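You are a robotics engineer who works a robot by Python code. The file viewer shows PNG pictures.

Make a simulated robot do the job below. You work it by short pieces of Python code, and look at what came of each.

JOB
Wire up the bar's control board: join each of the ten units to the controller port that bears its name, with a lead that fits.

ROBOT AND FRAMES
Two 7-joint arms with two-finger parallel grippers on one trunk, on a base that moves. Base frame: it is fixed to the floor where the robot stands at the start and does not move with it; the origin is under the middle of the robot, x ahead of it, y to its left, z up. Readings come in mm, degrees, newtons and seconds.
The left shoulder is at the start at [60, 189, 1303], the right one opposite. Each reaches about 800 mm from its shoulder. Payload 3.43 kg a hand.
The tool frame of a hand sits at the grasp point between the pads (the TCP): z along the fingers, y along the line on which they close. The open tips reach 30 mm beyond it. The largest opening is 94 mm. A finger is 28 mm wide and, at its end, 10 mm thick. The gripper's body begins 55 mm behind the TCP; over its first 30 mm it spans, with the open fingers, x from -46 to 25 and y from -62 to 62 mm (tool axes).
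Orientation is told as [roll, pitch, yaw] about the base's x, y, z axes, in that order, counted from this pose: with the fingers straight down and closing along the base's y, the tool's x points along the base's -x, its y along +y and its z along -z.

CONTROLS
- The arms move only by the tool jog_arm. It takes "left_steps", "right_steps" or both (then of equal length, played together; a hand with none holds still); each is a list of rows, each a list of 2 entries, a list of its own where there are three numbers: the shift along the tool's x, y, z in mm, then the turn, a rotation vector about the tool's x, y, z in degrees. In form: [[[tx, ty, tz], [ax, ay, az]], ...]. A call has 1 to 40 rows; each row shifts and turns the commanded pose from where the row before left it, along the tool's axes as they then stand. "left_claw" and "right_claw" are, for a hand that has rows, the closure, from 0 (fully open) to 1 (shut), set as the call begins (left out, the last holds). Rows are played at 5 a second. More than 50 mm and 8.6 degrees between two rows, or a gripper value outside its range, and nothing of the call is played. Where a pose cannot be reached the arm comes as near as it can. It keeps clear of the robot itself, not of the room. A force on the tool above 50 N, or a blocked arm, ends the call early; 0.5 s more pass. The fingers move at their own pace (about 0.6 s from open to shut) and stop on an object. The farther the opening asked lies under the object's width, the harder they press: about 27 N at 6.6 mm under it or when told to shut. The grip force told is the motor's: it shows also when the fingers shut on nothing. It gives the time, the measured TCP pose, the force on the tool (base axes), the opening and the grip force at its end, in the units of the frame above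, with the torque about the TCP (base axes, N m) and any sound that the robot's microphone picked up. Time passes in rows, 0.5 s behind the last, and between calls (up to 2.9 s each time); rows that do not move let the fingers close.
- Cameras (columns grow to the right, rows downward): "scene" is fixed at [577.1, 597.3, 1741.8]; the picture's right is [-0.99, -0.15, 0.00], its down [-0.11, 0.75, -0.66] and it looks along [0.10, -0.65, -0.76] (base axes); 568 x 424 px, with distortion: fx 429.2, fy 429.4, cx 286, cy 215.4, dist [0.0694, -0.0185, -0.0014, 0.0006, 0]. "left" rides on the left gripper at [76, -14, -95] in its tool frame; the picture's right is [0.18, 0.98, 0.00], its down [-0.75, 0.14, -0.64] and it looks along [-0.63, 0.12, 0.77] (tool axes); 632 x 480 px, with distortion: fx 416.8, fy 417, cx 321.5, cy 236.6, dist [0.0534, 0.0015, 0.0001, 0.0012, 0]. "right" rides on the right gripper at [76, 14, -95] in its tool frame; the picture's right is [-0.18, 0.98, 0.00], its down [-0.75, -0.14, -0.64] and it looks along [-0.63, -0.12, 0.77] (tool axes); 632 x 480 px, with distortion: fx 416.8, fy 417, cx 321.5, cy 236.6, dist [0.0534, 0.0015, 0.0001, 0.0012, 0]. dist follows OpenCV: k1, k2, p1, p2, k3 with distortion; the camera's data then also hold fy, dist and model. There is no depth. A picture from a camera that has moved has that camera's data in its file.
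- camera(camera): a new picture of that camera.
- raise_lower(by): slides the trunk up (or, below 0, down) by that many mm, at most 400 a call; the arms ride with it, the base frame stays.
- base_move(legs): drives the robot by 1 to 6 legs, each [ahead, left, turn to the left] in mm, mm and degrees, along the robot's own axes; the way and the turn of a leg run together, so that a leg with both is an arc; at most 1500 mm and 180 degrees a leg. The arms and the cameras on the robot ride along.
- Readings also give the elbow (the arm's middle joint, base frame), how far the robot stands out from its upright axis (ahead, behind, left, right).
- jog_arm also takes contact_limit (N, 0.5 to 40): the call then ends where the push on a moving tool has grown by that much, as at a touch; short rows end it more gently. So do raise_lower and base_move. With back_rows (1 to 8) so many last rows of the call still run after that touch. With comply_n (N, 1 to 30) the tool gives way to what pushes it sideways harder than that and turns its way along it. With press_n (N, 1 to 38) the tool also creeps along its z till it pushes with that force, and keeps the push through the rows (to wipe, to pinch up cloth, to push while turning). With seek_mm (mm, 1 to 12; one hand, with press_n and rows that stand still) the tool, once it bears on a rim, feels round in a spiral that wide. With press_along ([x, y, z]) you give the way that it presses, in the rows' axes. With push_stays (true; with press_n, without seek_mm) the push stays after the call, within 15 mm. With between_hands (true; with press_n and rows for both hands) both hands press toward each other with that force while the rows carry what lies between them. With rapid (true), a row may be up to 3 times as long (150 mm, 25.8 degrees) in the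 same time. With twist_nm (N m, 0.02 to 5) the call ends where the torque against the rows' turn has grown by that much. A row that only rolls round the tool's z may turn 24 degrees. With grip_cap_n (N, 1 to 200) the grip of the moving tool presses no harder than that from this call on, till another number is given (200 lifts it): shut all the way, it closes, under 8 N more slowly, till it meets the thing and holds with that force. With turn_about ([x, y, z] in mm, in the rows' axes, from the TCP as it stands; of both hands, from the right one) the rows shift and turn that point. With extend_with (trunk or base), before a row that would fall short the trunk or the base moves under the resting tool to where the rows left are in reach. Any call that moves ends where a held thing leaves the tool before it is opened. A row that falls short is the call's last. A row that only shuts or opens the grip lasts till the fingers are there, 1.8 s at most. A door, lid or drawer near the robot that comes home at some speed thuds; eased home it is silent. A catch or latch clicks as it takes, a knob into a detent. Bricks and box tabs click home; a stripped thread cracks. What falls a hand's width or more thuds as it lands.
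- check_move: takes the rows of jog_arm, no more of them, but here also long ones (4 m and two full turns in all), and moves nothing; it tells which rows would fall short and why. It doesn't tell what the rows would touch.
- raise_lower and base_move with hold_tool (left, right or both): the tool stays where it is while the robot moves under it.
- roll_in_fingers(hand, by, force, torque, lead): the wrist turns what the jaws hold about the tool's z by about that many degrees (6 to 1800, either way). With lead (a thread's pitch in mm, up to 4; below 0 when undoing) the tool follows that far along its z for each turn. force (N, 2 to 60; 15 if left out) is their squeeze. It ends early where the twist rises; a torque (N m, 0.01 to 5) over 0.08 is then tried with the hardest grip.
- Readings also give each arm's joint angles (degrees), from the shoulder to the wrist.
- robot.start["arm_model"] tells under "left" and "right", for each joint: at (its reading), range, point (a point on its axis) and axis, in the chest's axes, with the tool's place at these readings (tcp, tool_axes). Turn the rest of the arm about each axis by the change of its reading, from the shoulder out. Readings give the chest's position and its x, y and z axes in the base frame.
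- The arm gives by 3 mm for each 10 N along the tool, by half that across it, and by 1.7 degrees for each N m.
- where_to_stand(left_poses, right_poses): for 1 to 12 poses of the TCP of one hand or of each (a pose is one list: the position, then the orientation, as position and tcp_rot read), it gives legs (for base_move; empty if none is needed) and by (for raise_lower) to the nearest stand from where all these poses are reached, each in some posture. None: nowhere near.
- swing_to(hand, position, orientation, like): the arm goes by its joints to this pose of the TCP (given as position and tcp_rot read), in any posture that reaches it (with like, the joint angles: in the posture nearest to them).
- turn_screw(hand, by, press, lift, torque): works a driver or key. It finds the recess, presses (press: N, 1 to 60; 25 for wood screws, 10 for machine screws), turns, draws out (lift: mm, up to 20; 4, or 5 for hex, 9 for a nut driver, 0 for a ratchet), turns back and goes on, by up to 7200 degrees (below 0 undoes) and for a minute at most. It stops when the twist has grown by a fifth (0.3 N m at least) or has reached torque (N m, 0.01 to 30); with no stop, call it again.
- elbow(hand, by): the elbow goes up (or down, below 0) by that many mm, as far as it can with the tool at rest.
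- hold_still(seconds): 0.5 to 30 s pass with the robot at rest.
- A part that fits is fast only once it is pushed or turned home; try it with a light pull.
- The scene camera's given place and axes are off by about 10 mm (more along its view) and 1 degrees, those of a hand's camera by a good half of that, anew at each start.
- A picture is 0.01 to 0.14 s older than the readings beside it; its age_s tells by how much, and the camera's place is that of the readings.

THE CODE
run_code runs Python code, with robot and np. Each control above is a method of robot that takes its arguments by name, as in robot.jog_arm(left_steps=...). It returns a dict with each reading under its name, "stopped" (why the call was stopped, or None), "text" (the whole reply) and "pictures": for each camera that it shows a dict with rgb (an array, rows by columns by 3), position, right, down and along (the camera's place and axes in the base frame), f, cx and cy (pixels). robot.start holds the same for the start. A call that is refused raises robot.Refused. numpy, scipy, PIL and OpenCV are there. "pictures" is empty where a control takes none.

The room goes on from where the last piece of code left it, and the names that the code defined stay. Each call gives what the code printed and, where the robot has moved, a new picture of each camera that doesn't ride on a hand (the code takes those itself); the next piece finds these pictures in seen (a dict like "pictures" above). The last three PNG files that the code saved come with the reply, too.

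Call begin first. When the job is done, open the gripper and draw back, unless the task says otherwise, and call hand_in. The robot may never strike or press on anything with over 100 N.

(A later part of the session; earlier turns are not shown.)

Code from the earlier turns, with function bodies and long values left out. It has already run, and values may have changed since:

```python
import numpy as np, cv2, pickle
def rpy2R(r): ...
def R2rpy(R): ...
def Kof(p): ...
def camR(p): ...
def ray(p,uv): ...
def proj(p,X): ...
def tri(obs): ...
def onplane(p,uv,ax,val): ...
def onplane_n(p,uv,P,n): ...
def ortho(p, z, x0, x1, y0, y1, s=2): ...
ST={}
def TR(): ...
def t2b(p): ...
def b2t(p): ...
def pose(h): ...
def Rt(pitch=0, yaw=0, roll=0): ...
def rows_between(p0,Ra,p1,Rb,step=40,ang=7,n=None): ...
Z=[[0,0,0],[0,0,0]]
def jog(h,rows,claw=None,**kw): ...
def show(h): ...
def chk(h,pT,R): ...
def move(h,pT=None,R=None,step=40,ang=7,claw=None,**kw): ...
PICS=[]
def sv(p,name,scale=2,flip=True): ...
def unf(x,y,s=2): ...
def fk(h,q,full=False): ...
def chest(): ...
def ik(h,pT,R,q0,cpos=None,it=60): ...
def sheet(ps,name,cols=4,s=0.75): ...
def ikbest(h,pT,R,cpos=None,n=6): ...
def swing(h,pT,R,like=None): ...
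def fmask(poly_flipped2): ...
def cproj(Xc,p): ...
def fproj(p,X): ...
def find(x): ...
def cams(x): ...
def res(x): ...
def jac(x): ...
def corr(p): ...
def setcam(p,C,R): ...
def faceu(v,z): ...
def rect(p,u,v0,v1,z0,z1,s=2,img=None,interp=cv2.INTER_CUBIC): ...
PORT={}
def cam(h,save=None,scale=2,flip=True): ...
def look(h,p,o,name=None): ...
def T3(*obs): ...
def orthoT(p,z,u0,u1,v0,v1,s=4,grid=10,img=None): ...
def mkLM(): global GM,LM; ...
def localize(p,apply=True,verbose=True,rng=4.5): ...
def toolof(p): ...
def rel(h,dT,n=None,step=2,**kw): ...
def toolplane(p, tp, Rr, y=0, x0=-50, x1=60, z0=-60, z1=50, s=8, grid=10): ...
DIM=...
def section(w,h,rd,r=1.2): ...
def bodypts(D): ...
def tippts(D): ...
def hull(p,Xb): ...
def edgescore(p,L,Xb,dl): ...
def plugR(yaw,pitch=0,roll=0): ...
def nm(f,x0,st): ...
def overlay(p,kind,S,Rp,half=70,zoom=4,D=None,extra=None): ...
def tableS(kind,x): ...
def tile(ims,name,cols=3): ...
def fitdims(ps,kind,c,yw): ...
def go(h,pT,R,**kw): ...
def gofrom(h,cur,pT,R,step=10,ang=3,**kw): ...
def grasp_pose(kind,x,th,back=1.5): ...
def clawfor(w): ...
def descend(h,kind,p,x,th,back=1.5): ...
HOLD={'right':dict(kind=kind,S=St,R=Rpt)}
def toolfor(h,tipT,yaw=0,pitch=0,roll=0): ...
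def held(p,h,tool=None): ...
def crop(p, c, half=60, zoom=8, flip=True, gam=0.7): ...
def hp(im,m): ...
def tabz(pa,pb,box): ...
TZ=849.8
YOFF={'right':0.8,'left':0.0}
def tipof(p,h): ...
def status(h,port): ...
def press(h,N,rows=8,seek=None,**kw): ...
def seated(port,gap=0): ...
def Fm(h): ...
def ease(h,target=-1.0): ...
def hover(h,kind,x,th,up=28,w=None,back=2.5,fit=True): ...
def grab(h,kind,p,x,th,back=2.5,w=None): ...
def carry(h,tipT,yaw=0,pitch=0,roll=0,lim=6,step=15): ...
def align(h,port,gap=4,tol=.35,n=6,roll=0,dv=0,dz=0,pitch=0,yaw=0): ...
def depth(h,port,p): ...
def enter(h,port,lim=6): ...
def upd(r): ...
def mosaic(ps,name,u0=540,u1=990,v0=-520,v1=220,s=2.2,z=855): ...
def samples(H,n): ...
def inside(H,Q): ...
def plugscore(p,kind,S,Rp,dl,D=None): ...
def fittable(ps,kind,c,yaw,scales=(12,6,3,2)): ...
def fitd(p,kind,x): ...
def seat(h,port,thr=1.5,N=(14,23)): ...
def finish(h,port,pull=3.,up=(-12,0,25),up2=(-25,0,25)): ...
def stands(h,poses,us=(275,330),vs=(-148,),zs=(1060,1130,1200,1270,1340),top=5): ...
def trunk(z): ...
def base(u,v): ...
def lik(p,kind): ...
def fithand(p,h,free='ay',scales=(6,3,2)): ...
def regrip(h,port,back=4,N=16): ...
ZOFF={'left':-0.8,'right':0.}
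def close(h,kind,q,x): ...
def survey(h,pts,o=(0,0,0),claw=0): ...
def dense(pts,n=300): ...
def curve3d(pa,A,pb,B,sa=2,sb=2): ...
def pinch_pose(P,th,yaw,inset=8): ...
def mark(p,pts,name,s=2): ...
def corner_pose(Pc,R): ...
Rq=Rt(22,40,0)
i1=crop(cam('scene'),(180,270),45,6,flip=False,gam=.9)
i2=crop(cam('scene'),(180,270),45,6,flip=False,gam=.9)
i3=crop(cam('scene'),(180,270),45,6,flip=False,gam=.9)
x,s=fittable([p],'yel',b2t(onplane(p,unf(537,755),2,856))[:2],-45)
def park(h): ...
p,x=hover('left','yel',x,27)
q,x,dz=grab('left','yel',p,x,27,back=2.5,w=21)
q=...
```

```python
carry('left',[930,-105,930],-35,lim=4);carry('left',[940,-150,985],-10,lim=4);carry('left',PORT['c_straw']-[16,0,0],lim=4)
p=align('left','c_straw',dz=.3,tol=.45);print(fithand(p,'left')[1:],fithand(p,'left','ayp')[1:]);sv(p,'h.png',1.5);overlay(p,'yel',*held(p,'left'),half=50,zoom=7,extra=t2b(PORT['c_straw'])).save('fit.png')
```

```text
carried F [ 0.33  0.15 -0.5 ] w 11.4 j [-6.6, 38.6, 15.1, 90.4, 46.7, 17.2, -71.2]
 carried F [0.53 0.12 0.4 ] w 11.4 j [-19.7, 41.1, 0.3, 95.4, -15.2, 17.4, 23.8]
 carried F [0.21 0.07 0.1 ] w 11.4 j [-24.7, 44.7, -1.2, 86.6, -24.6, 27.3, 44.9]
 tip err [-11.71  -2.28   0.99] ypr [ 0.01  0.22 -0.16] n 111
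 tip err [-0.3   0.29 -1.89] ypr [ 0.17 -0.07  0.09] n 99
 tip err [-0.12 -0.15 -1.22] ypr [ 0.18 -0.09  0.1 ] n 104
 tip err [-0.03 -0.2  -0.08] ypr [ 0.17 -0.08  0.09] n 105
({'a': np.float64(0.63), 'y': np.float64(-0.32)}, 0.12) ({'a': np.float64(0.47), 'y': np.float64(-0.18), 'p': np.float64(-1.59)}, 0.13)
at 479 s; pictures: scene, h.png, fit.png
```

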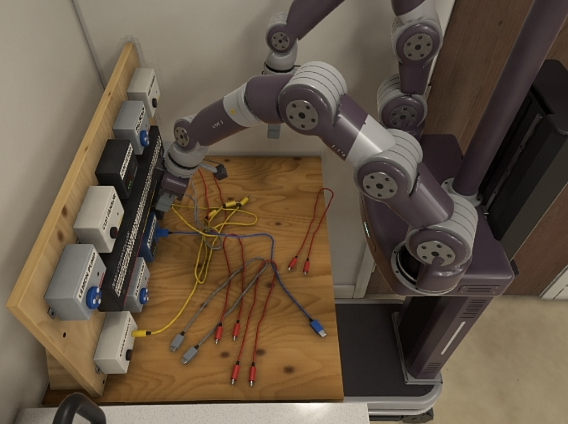

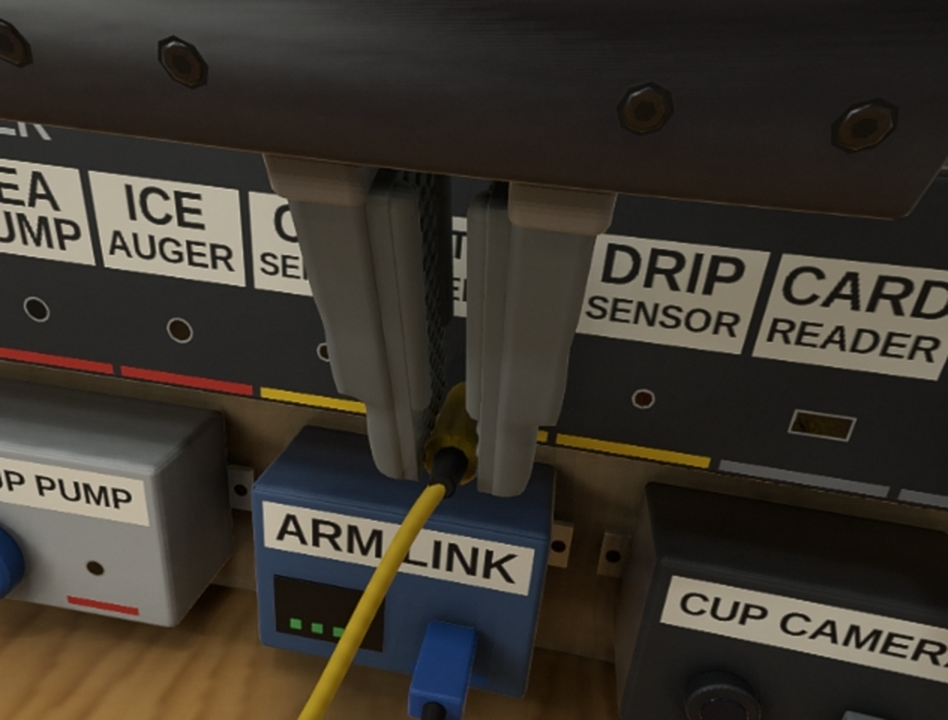

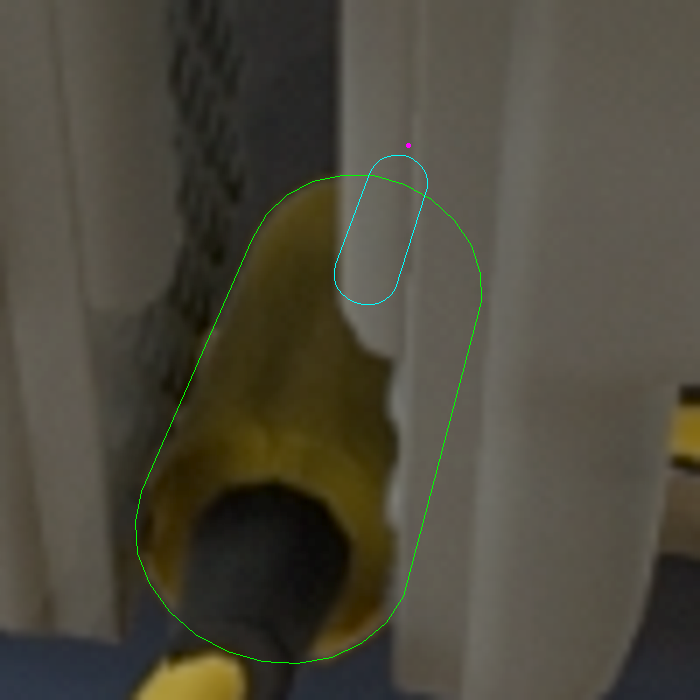

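```python
rel('left',[0,0,.6],n=1);p=status('left','c_straw')
print(seat('left','c_straw',N=(14,20)))
```

```text
tip-port [-4.09 -0.06  0.4 ] ypr [ 0.18 -0.09  0.1 ] n 103 F [ 0.   0.  -0.4] w 11.4
 tip-port [ 7.65 -0.01  1.32] ypr [ 0.05 -0.56  0.09] n 100 F [ 0.04 -1.02 -1.  ] w 11.4
  [sound] 485.8 heard: snap
 press 14 ['heard: snap']
 tip-port [11.46 -0.03  1.14] ypr [-0.   -0.73  0.2 ] n 96 F [-9.65 -1.51  1.2 ] w 11.4
 press 20 []
 tip-port [13.29 -0.04  0.46] ypr [-0.05 -1.35  0.31] n 94 F [-18.81  -1.78   0.5 ] w 11.4
 torque [-0.13, 0.45, -0.04]
True
at 488 s; pictures: scene, seat.png
```

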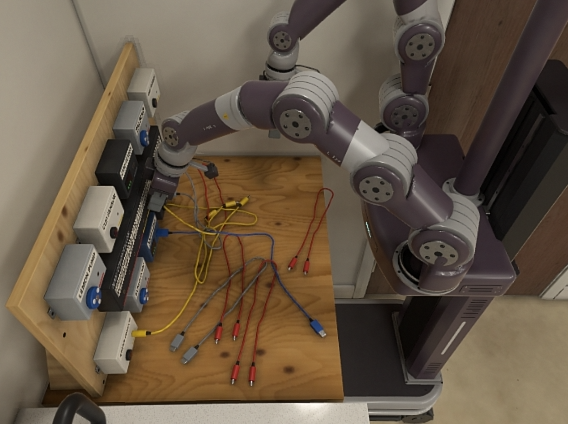

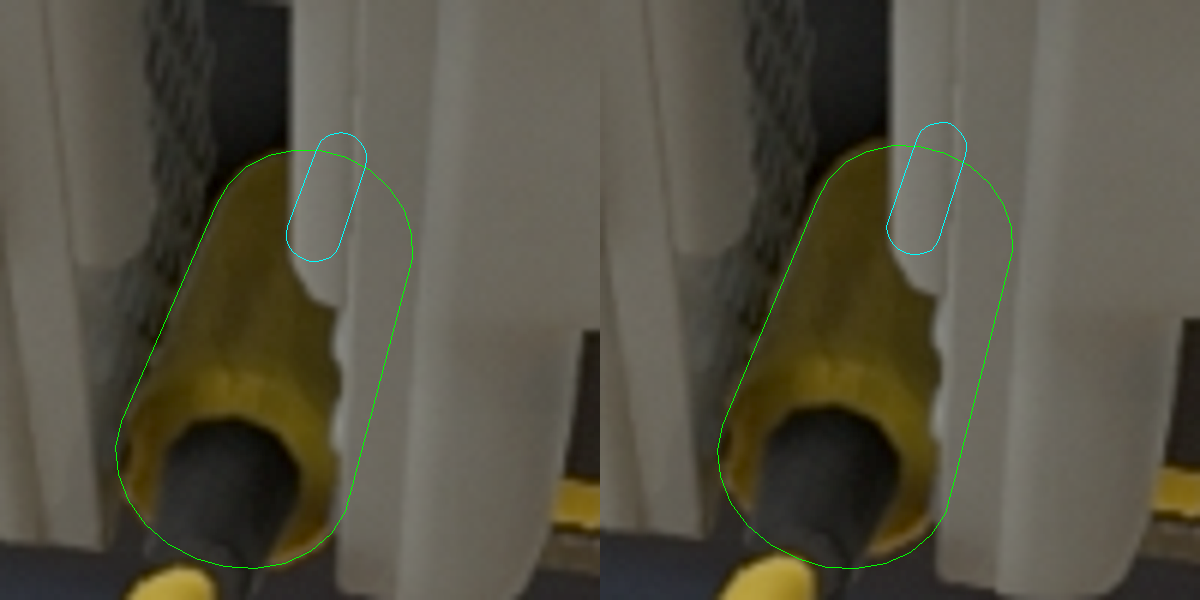

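```python
p=finish('left','c_straw')
go('left',[800,-20,1020],Rt(10,30),claw=0);jog('left',[Z]);p=cam('left','l.png');localize(p)
x,s=fittable([p],'red',(803,74),83);print(x,s)
```

```text
tip-port [13.32 -0.04  0.46] ypr [-0.17 -0.65  0.31] n 95 F [-2.44 -0.73 -0.8 ] w 11.4
 tip-port [13.31 -0.04  0.64] ypr [-0.15 -0.42  0.31] n 94 F [ 2.27 -1.68 -2.2 ] w 11.4
 tip-port [13.33 -0.04  0.62] ypr [-0.1  -0.77  0.34] n 91 F [-8.65 -0.25  0.4 ] w 11.4
loc n 20 d [ 1.3   0.05  0.3  -0.09 -0.04  0.08] res 0.04
[801.17  73.27  83.22] 0.6950482295984616
at 501 s; pictures: scene, h.png, fit.png, l.png
```

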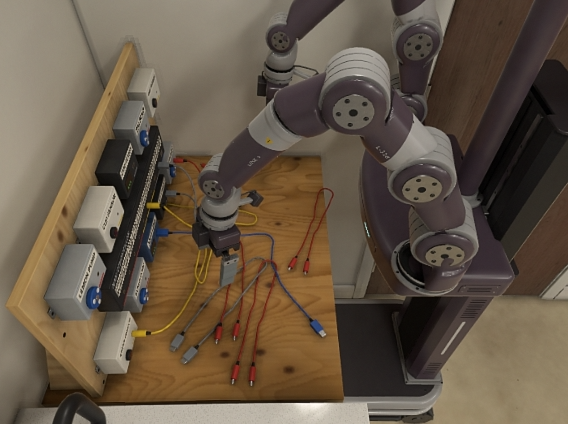

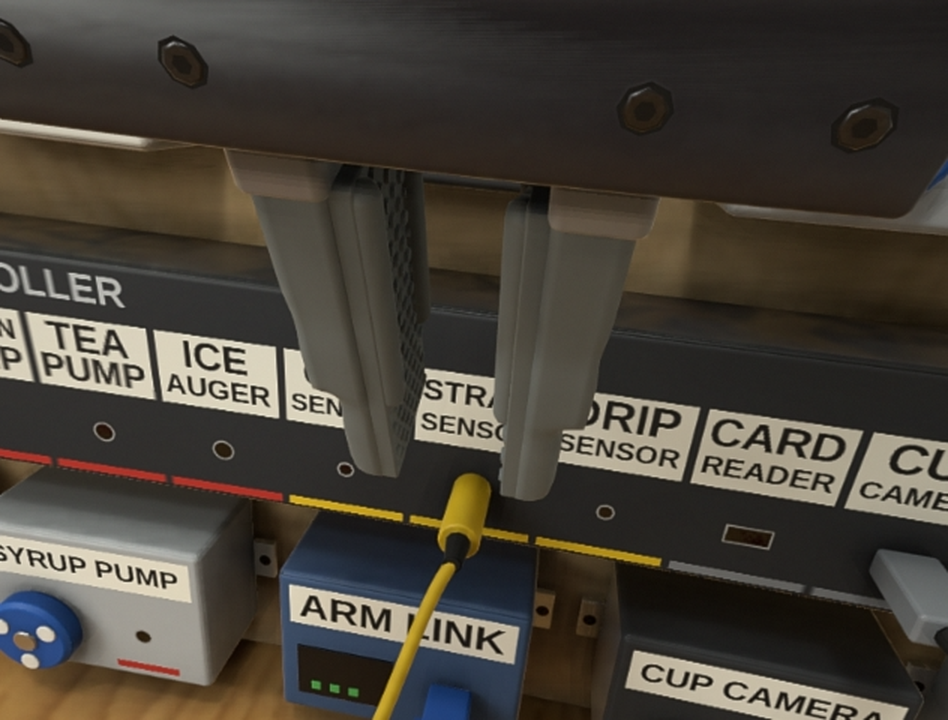

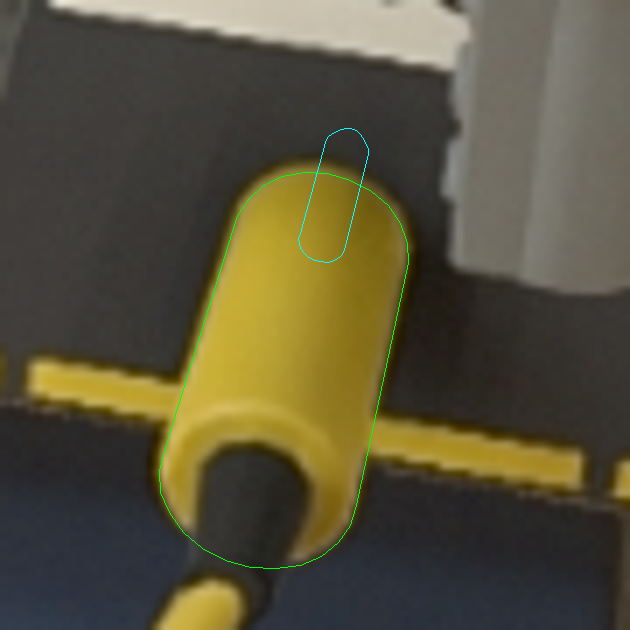

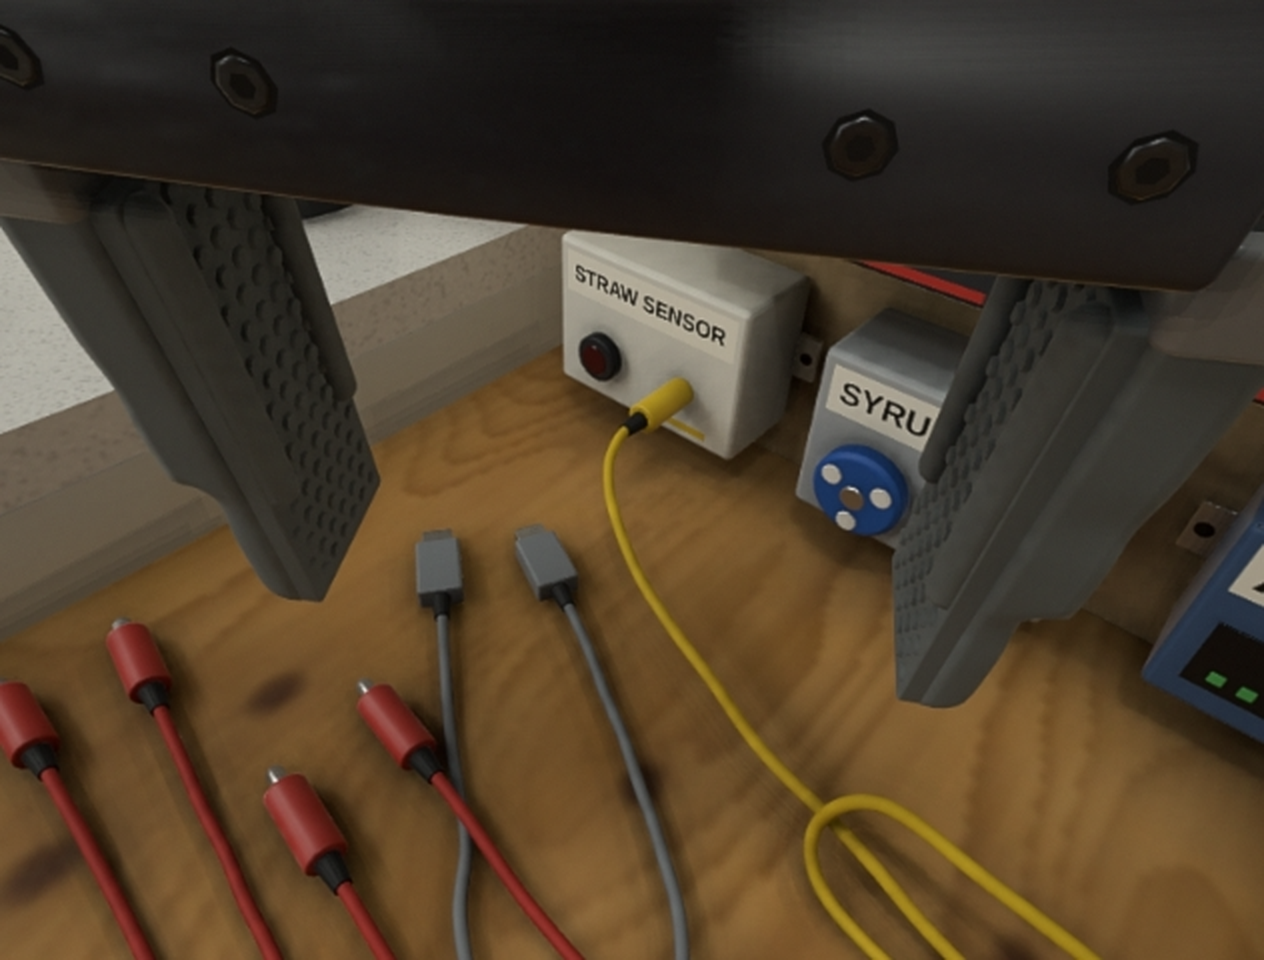

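```python
stands('left',[grasp_pose('red',x,24,-12),([900,-35,885],Rt(24,15)),([935,-42,925],Rt(24))],us=(330,),vs=(-166,),zs=(1080,1150,1220))
print(chk('left',[800,50,960],Rt(24,83)))
go('left',[800,50,960],Rt(24,83),claw=clawfor(35))
p,x=hover('left','red',x,24,back=-10);show('left');print(fitd(p,'red',x))
orthoT(p,852,760,860,20,120,7,10).save('o.png')
```

```text
19 (330, -166, 1220) [ -4.  40.  52.  63. -48.  33. 131.] [-10.  39.  69.  34. -32.  19.  54.] [ -8.  41.  57.  40. -10.  19.  17.]
19 (330, -166, 1150) [ -4.  30.  46.  75. -44.  36. 125.] [-10.  27.  66.  45. -27.  23.  49.] [-8. 30. 56. 45. -8. 25. 14.]
14 (330, -166, 1080) [ -4.  23.  39.  83. -38.  41. 118.] [-10.  18.  62.  52. -22.  28.  43.] [-8. 32. 29. 70. -8. 26. 14.]
every row is in reach
fit [800.36  71.56  82.81] 0.54
left T [799.95  66.48 910.7 ] rpyT [  0.  -24.2  82.8] F [-0.63 -0.81 -0.5 ] w 35.6 g 0.2 j [-5.4, 39.8, 18.0, 96.4, -46.8, 34.3, 129.7] t 504.1
(array([800.27,  72.16,  82.7 ,  28.97,  12.42,  13.69]), np.float64(0.6269446999768679))
at 504 s; pictures: scene, h.png, fit.png, o.png
```

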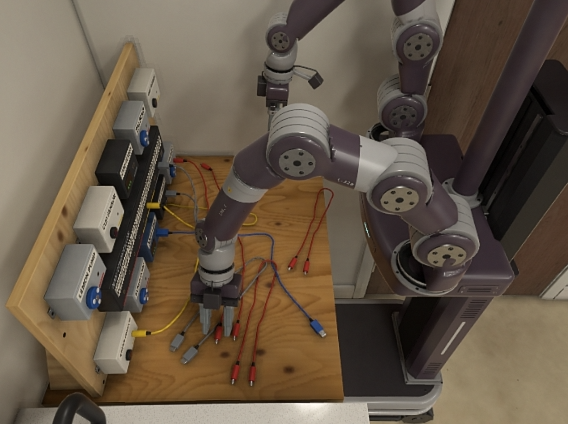

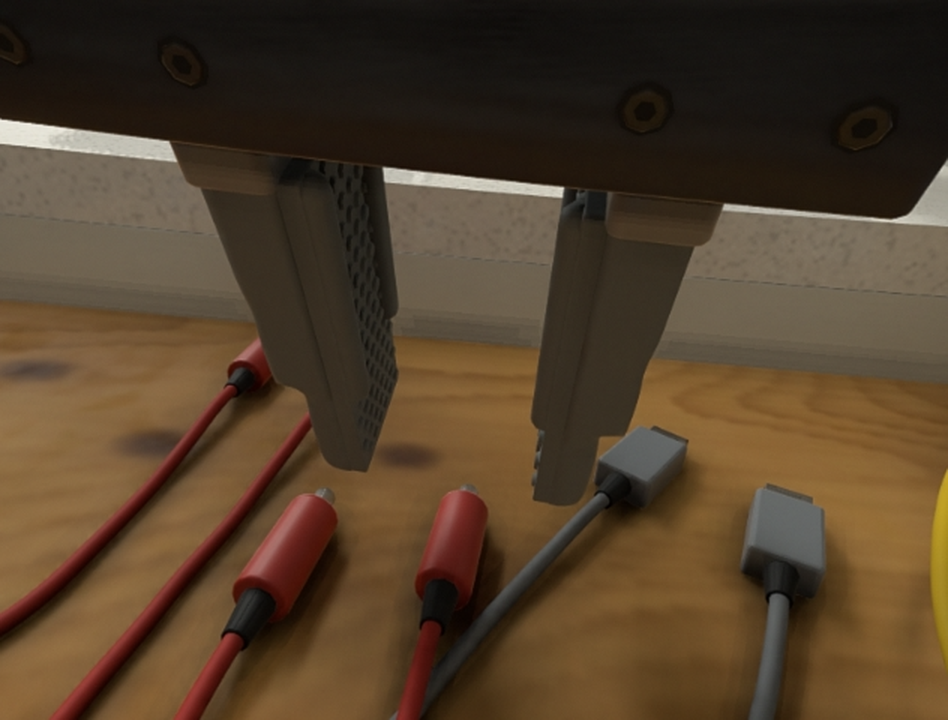

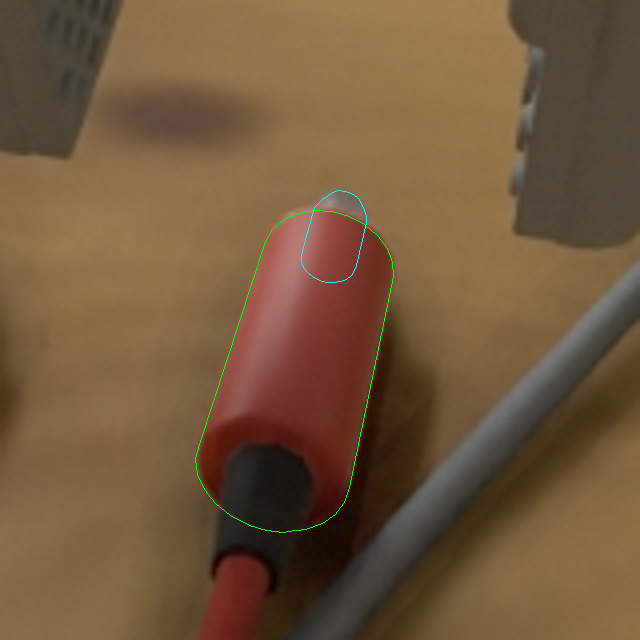

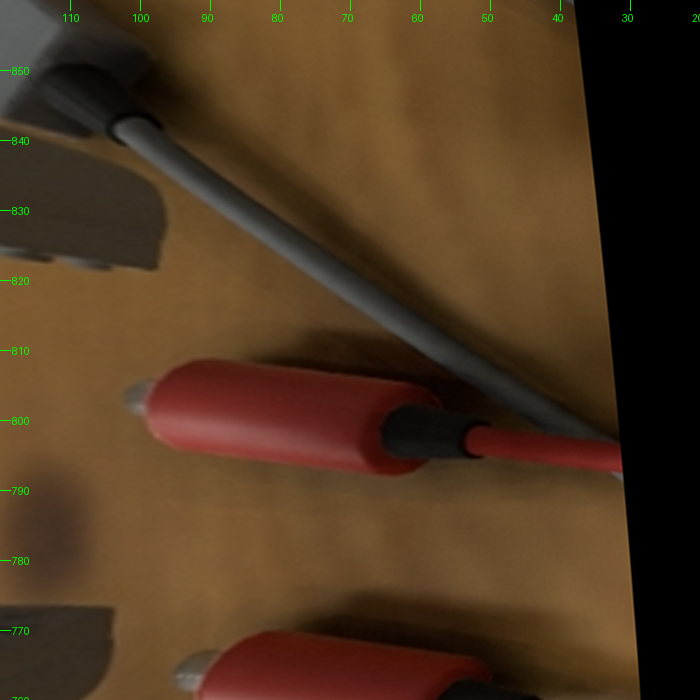

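```python
q,x,dz=grab('left','red',p,x,24,back=-15,w=18)
if abs(dz)<2.5:
    q=close('left','red',q,x)
    carry('left',[830,70,915],70,lim=4);carry('left',[925,-5,915],30,lim=4);p=cam('left','h.png',1.5)
else: sv(q,'h.png',1.5)
```

```text
fit2 [799.27  71.17  82.31] 0.55
 touch True [803.67  74.49 886.42] want [802.49  74.95 882.9 ] read z 886.9
at 508 s; pictures: scene, h.png
```

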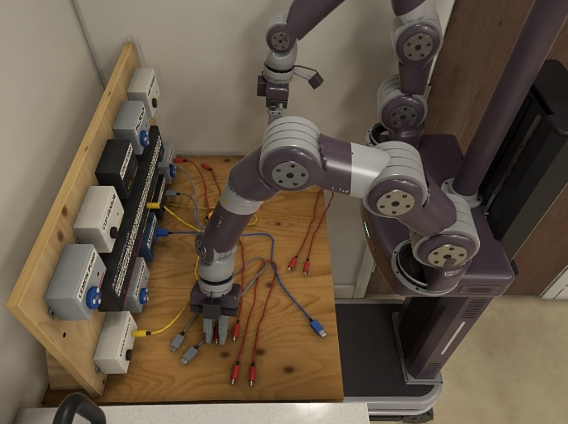

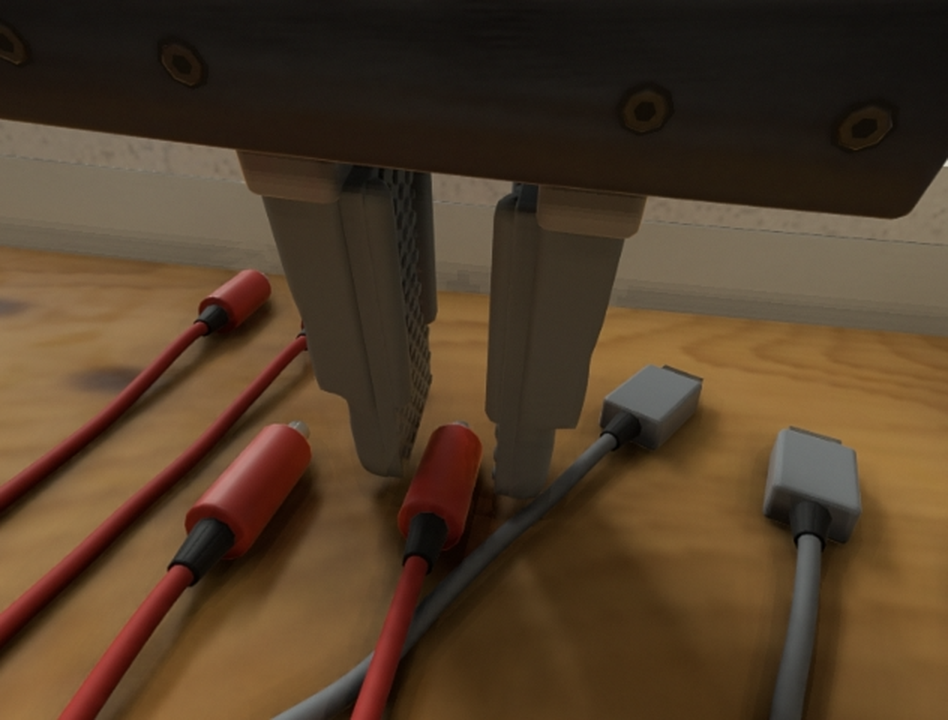

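```python
rel('left',[-1,1,1],n=1);jog('left',[Z]*4,claw=clawfor(14.5));r=rel('left',[0,0,-8],step=.9,contact_limit=3);q=cam('left');print(b2t(toolof(q)[0]),ST['left_width'])
if toolof(q)[0][2]<885:
    q=close('left','red',q,x)
    carry('left',[830,70,915],70,lim=4);carry('left',[925,-5,915],30,lim=4);p=cam('left','h.png',1.5)
```

```text
STOPPED: stopped in row 8 (left hand): the force on the tool changed by as much as was asked; the commanded pose now lies on the row's line, as far along as the tool got
[802.5   74.11 882.5 ] 14.3
 at touch [799.97  70.15  82.39] 0.54 dz -0.5 S [ 1.29  2.05 27.5 ]
 width 11.8 26.8 corner ahead of shoulder 15.0
 F [-0.69  0.11 -0.2 ] 11.8 in hand ({'a': np.float64(0.15), 'y': np.float64(-0.09)}, 0.6)
 carried F [ 0.12 -0.53  1.4 ] w 11.8 j [-6.8, 37.7, 15.4, 95.9, -45.1, 34.0, 115.4]
 carried F [-0.26 -0.36 -0.2 ] w 11.8 j [-10.5, 45.3, 9.4, 88.4, -41.9, 23.4, 77.6]
at 521 s; pictures: scene, fit.png, h.png
```

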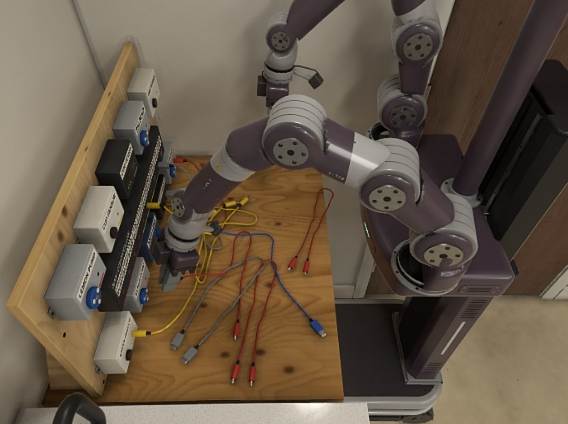

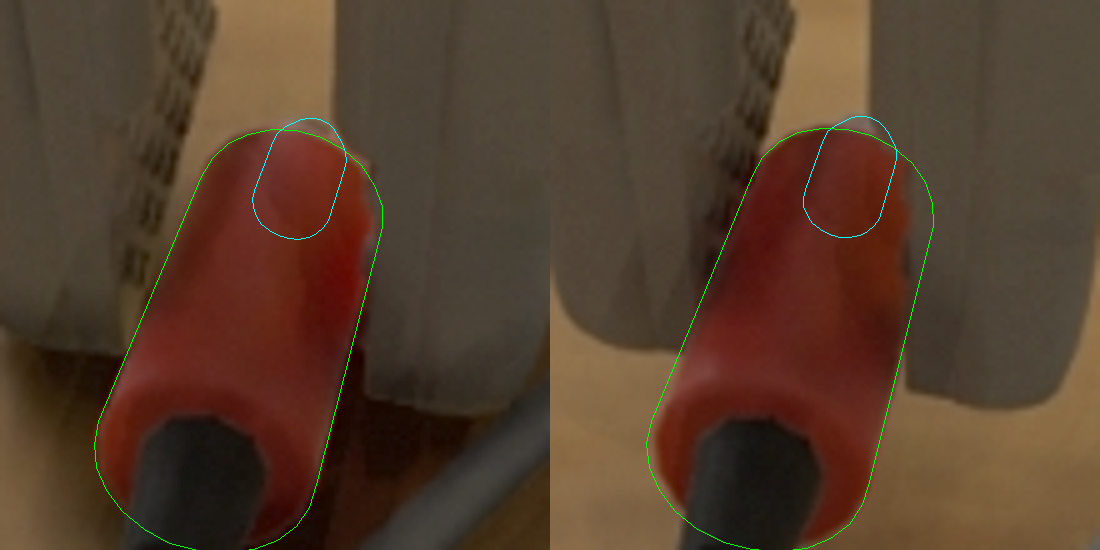

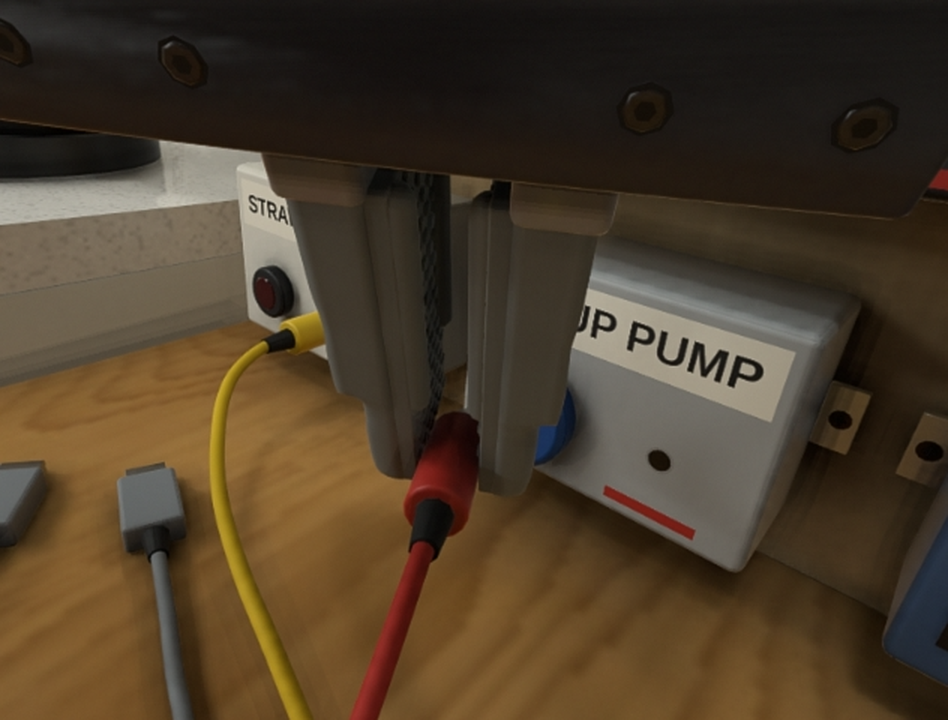

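```python
def setdown(h,tipuv,yaw,w=22):
    kind=HOLD[h]['kind'];carry(h,[tipuv[0],tipuv[1],TZ+DIM[kind]['h']/2+9],yaw,lim=4)
    r=rel(h,[0,0,-15],step=.9,contact_limit=3);q=cam(h);t,o=tipof(q,h);print(' down at',t,o)
    jog(h,[Z]*3,claw=clawfor(w))
    c=t[:2]-(DIM[kind]['tl']+DIM[kind]['L']/2)*np.array([np.cos(np.radians(o[0])),np.sin(np.radians(o[0]))])
    rel(h,[0,0,20],step=5)
    return np.r_[c,o[0]]
x=setdown('left',(938,-28),15)
p,x=hover('left','red',x,24,up=26,w=26)
```

```text
carried F [-0.81  0.63 -0.6 ] w 11.8 j [-9.8, 53.6, 8.9, 84.5, -40.5, 15.0, 62.7]
STOPPED: stopped in row 10 (left hand): the force on the tool changed by as much as was asked; the commanded pose now lies on the row's line, as far along as the tool got
 down at [939.65 -29.65 857.16] [15.07 -0.32 -0.11]
fit [920.71 -33.27   6.01] 0.52
at 530 s; pictures: scene, h.png, fit.png
```

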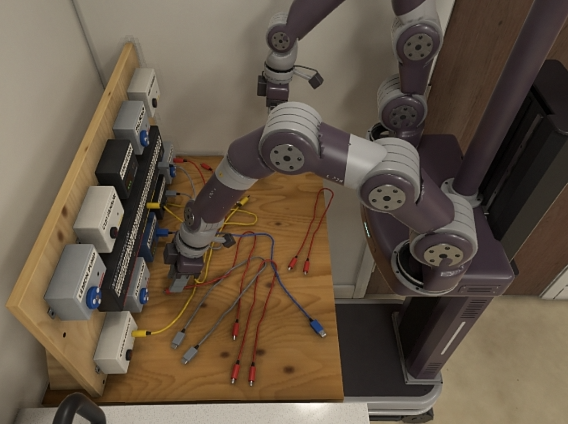

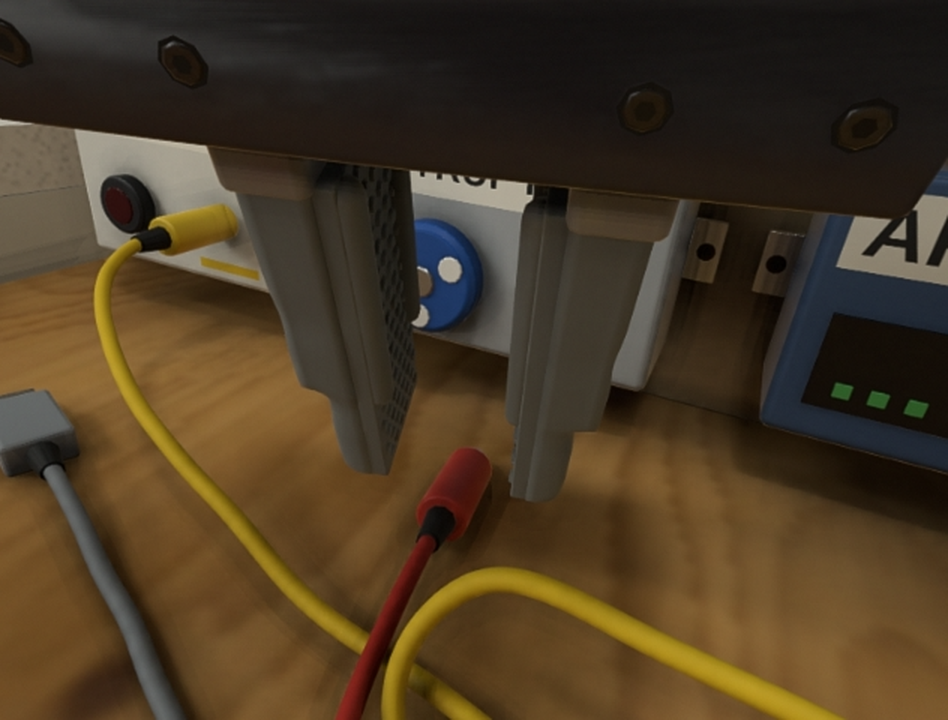

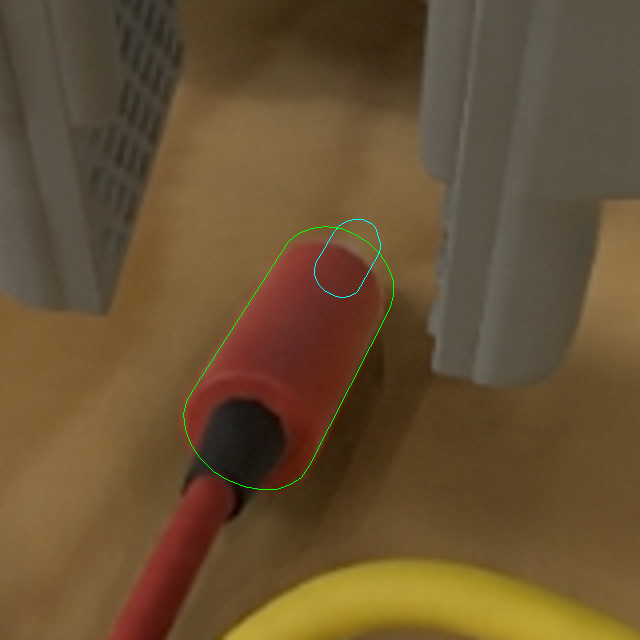

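```python
DIM['red']['L']=28.6
def tableS(kind,x):
    D=DIM[kind];ph=x[3] if len(x)>3 else 0;Rp=plugR(x[2],-ph);t=np.radians(ph)
    if ph>=0: zs=max(D['h']/2*np.cos(t)-.6*np.sin(t),(D['tl']-1)*np.sin(t)+D['th']/2*np.cos(t))
    else: zs=D['h']/2*np.cos(t)-D['L']*np.sin(t)
    S=t2b([x[0],x[1],0])+Rp@[D['L']/2,0,0];S[2]=TZ+zs
    return S,Rp
def fitpitch(ps,kind,x,scales=(5,3,2)):
    x=np.r_[x[:3],x[3] if len(x)>3 else 1.]
    for dl in scales:
        s=nm(lambda x:-np.mean([plugscore(p,kind,*tableS(kind,x),dl) for p in ps])+(1e-2*x[3]**2 if x[3]<0 else 0),x,[dl/3,dl/3,dl,dl]);x=s.x
    return x,round(float(-s.fun),2)
xp,s=fitpitch([p],'red',x);print(xp,s);overlay(p,'red',*tableS('red',xp),half=50,zoom=7).save('fit.png')
for p_ in PICS:
    if p_['name']=='left' and np.linalg.norm(b2t(p_['tcp'])-[799.95,66.48,910.7])<1: print('flat ref',fitpitch([p_],'red',[800.4,71.6,82.8]))
    if p_['name']=='right' and np.linalg.norm(b2t(p_['tcp'])-[899.75,-422.05,910.7])<1: print('flat ref',fitpitch([p_],'red',[916.7,-430,-24.4]))
    if p_['name']=='left' and np.linalg.norm(b2t(p_['tcp'])-[902.6,-59.53,912])<1: print('yel2',fitpitch([p_],'yel',[916.8,-76.7,-50]))
    if p_['name']=='left' and np.linalg.norm(b2t(p_['tcp'])-[841.14,-93.43,910.8])<1: print('yel1',fitpitch([p_],'yel',[849.8,-74.3,77]))
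```

```text
[917.14 -34.17   8.85   7.  ] 0.69
flat ref (array([ 916.52, -429.9 ,  -24.5 ,    0.33]), 0.71)
yel1 (array([850.08, -75.01,  76.28,   1.78]), 0.54)
yel2 (array([916.72, -76.63, -50.37,  -1.18]), 0.55)
flat ref (array([800.35,  71.63,  82.9 ,   0.01]), 0.54)
at 530 s; pictures: fit.png
```

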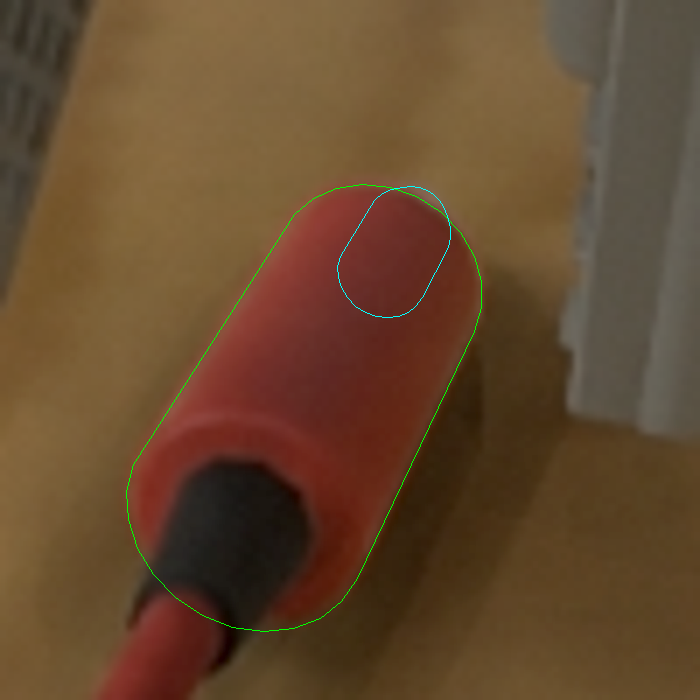

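```python
def grasp_pose(kind,x,th,back=1.5):
    D=DIM[kind];t=np.radians(th);ph=np.radians(x[3]) if len(x)>3 else 0;ax=np.array([np.cos(np.radians(x[2])),np.sin(np.radians(x[2])),0])
    S,Rp=tableS(kind,x);S=b2t(S)
    # front corner lies 'back' behind the shoulder plane
    hz=TZ+28*np.sin(t)-S[2];af=(-back+hz*np.sin(ph))/np.cos(ph)
    a_=af-14*np.cos(t)-30*np.sin(t)
    return np.array([S[0],S[1],TZ+14*np.sin(t)+30*np.cos(t)])+ax*a_,Rt(th,x[2])
def refit(p,kind,x):
    if len(x)>3: return fitpitch([p],kind,x)
    return fittable([p],kind,x[:2],x[2],scales=(6,3,2))
def grab(h,kind,p,x,th,back=2.5,w=None):
    w=w or DIM[kind]['w']+8
    g,R=grasp_pose(kind,x,th,back);yo=b2t(R@[0,-YOFF[h],0]);g=g+yo
    jog(h,rows_between(*toolof(p),t2b(g+[0,0,16]),R,8,3)+[Z,Z],claw=clawfor(w+3))
    p=cam(h);x1,s=refit(p,kind,x);print(' fit2',x1,round(s,2))
    if np.linalg.norm(x1[:2]-x[:2])<4.5 and abs(x1[2]-x[2])<6: x=np.r_[x1[:2],(x1[2:]+x[2:])/2]
    g,R=grasp_pose(kind,x,th,back);g=g+yo;cur=toolof(p);d=g+[0,0,15]-b2t(cur[0])
    jog(h,rows_between(*cur,cur[0]+t2b(d*[.8,.8,0]),R,8,3)+[Z],claw=clawfor(w))
    p0,Ra=pose(h);dn=lambda s:[(Ra.T@[0,0,-s]).tolist(),[0,0,0]]
    r=upd(robot.jog_arm(**{h+'_steps':[dn(2)]*5+[dn(.9)]*15},contact_limit=3))
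    q=cam(h)
    if b2t(q['position'])[0]>700 and abs(x[2])<45: localize(q,verbose=False)
    tp,Rr=toolof(q);tT=b2t(tp);print(' touch',bool(r['stopped']),tT,'want',g,'read z',ST[h+'_position'][2])
    return q,x,tT[2]-g[2]
def close(h,kind,q,x):
    tp,Rr=toolof(q);pit=np.degrees(np.arctan2(-Rr[2,0],-Rr[2,2]));t=np.radians(pit)
    dz=(TZ+14*np.sin(t)+30*np.cos(t)-0.1+ZOFF[h])-tp[2]
    q=dict(q);q['position']=q['position']+[0,0,dz];tp=tp+[0,0,dz]
    x2,s=refit(q,kind,x);S,Rp=tableS(kind,x2);St=Rr.T@(S-tp);ph=x2[3] if len(x2)>3 else 0
    print(' at touch',x2,round(s,2),'dz',round(dz,1),'S',St,'pitch fit',fitpitch([q],kind,x2))
    im1=overlay(q,kind,S,Rp,half=55,zoom=5)
    jog(h,[Z]*4,claw=1);St[1]=YOFF[h]
    HOLD[h]=dict(kind=kind,S=St,R=Rt(pit+ph).T@plugR(0))
    print(' width',ST[h+'_width'],ST[h+'_grasp_force'],'theta',round(pit+ph,1),'corner ahead of shoulder',round(float((np.array([-14,0,30])-St)@HOLD[h]['R'][:,0]),1))
    rel(h,[0,0,15],step=5);q3=cam(h);print(' F',b2t(ST[h+'_force']),ST[h+'_width'],'in hand',fithand(q3,h,'ayp')[1:])
    tile([im1,overlay(q3,kind,*held(q3,h),half=55,zoom=5)],'fit.png');return q3
q,x,dz=grab('left','red',p,xp,19,back=3.5,w=21)
if abs(dz)<2.5: q=close('left','red',q,x)
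else: sv(q,'h.png',1.5)
```

```text
fit2 [915.9  -33.66   8.45   7.41] 0.6
 touch True [905.65 -41.5  882.59] want [904.45 -38.13 882.72] read z 881.8
 at touch [915.9  -35.7    8.3    7.72] 0.49 dz -0.8 S [-15.39   4.13  32.49] pitch fit (array([915.87, -35.66,   8.45,   7.8 ]), 0.49)
 width 11.9 26.5 theta 26.9 corner ahead of shoulder -2.4
 F [-0.32  0.56  0.6 ] 11.9 in hand ({'a': np.float64(0.67), 'y': np.float64(-0.02), 'p': np.float64(-0.73)}, 0.36)
at 537 s; pictures: scene, fit.png
```

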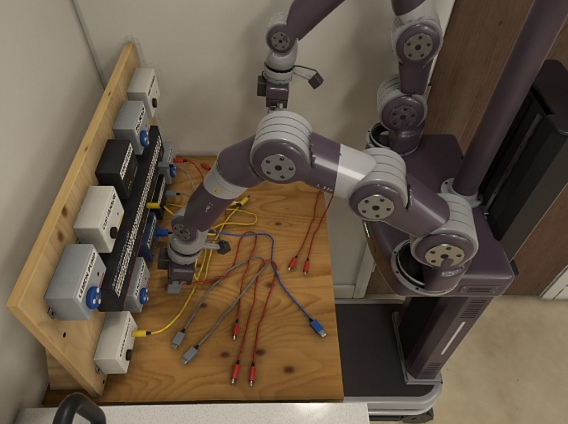

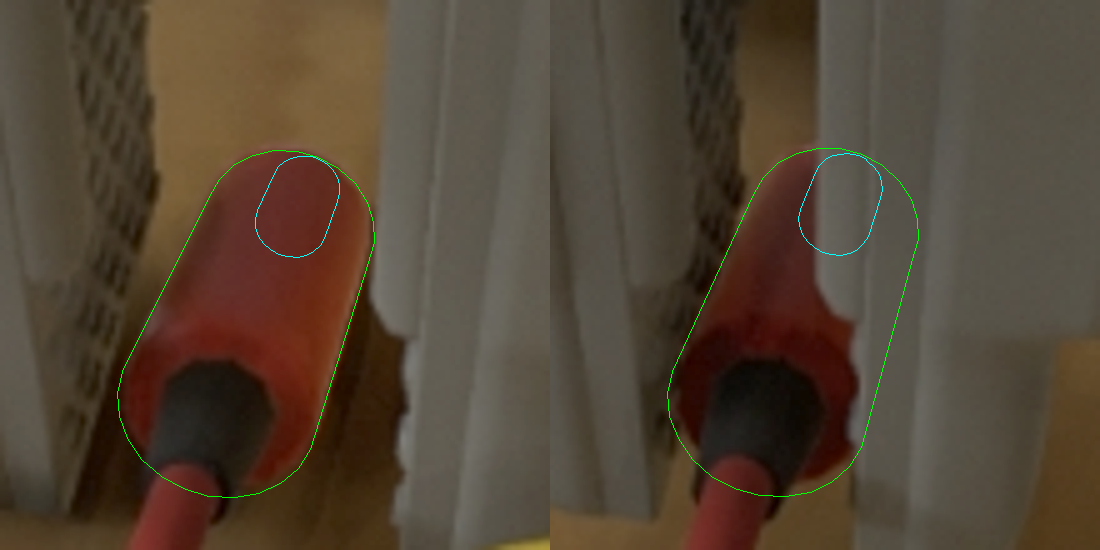

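```python
def plug_in(h,port,dz=0,N=(14,21)):
    kind=HOLD[h]['kind']
    carry(h,PORT[port]-[16,0,0],lim=4)
    p=align(h,port,dz=dz,tol=.45);Hn,d,s=fithand(p,h,'ayp');print(' in hand',d,s,ST[h+'_joint angles']);sv(p,'h.png',1.5)
    overlay(p,kind,*held(p,h),half=50,zoom=6).save('seat.png')
    if s>.25 and (abs(d['p'])>4 or abs(d['a'])>2.5): print('moved in the hand');return False
    return seat(h,port,N=N)
ok=plug_in('left','u_syrup');print(ok)
```

```text
carried F [ 0.3   1.27 -0.9 ] w 11.9 j [-8.6, 47.2, 10.6, 90.8, -40.6, 6.3, 48.4]
 tip err [-13.29  -0.75  -1.94] ypr [0.05 0.14 0.06] n 13
 tip err [-0.56 -0.88  1.86] ypr [0.1  0.07 0.06] n 14
 tip err [-0.72 -0.14 -0.01] ypr [ 0.04 -0.09  0.03] n 14
 in hand {'a': np.float64(0.31), 'y': np.float64(0.04), 'p': np.float64(-0.36)} 0.3 [-8.3, 51.8, 3.7, 91.3, -31.1, 7.6, 38.6]
 tip-port [2.49 0.07 0.37] ypr [ 0.12 -0.52  0.18] n 11 F [-1.32  0.61  0.1 ] w 11.9
  [sound] 547.2 heard: snap
 press 14 ['heard: snap']
 tip-port [7.48 0.02 0.35] ypr [ 0.28 -0.75  0.3 ] n 11 F [-9.29  0.16 -0.8 ] w 11.9
 press 21 []
 tip-port [8.35 0.01 0.29] ypr [ 0.2  -1.13  0.37] n 12 F [-20.14   0.66   1.9 ] w 11.9
 torque [-0.03, 0.37, -0.04]
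True
at 549 s; pictures: scene, h.png, seat.png
```

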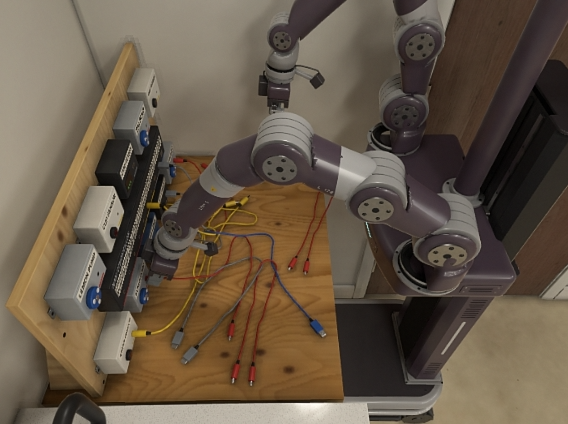

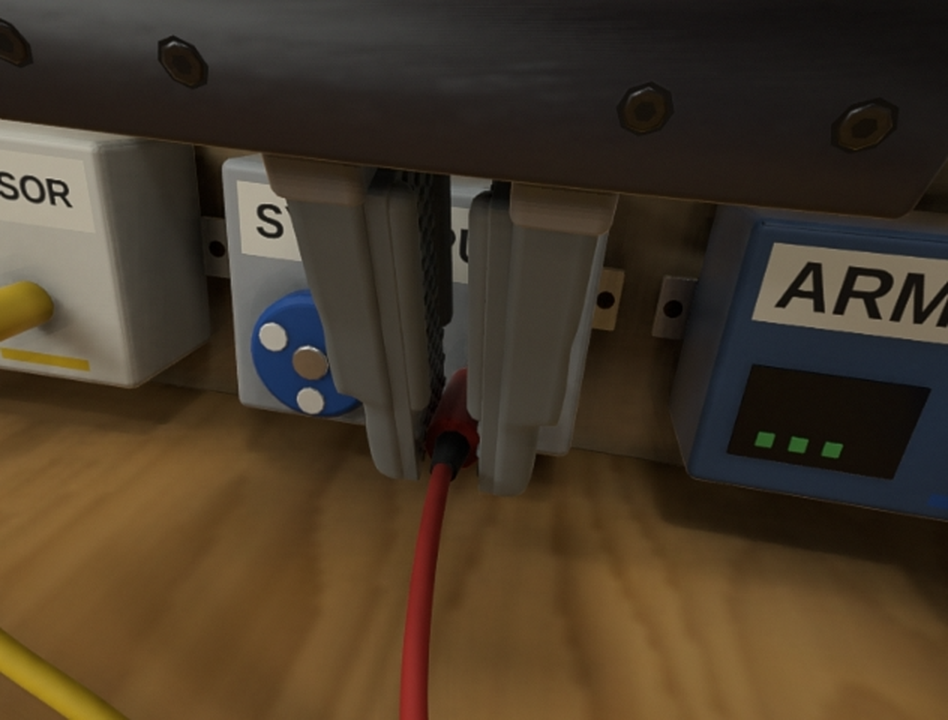

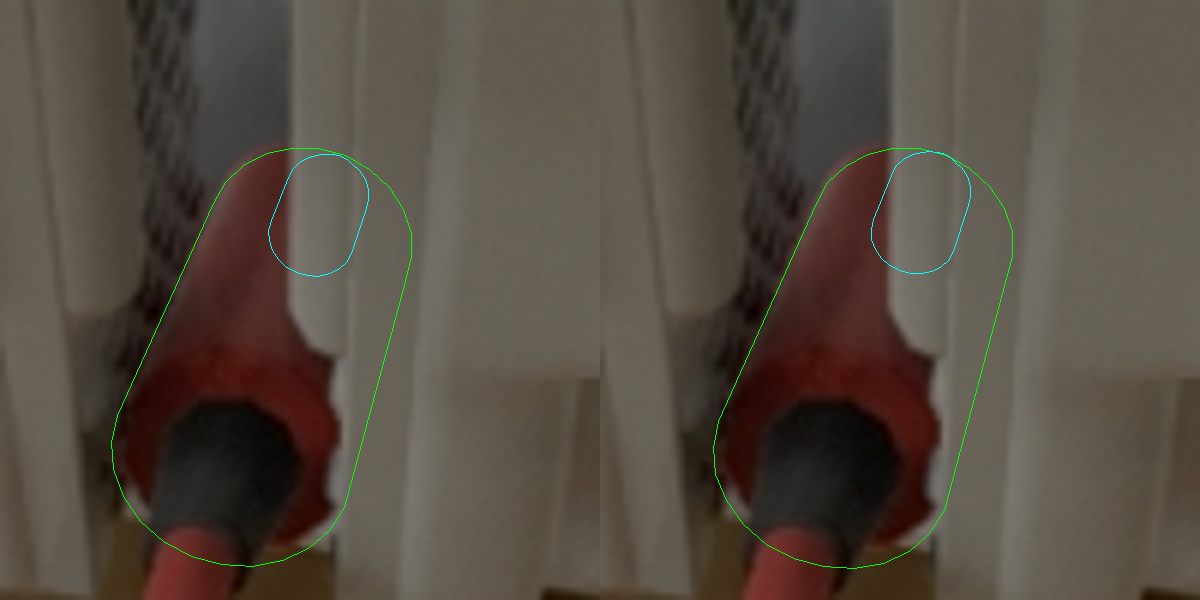

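```python
ZOFF['left']=-.5
p=finish('left','u_syrup')
sl=survey('left',[[800,20,1050],[690,40,1030]],(0,0,0));park('left')
sr=survey('right',[[790,-310,1060],[690,-260,1030]],(0,0,0));park('right')
sc=cam('scene');mosaic([sc]+sl+sr,'o.png');sv(sr[0],'r.png',2)
```

```text
tip-port [8.33 0.01 0.35] ypr [ 0.15 -0.27 -0.11] n 11 F [-0.17  0.23  0.2 ] w 11.9
 tip-port [ 8.3  -0.02  0.35] ypr [ 0.22 -0.17 -0.12] n 11 F [2.28 0.35 0.3 ] w 11.9
 tip-port [8.26 0.01 0.36] ypr [ 0.21 -0.45 -0.08] n 11 F [-2.73  0.03 -1.3 ] w 11.9
at 572 s; pictures: scene, fit.png, o.png, r.png
```

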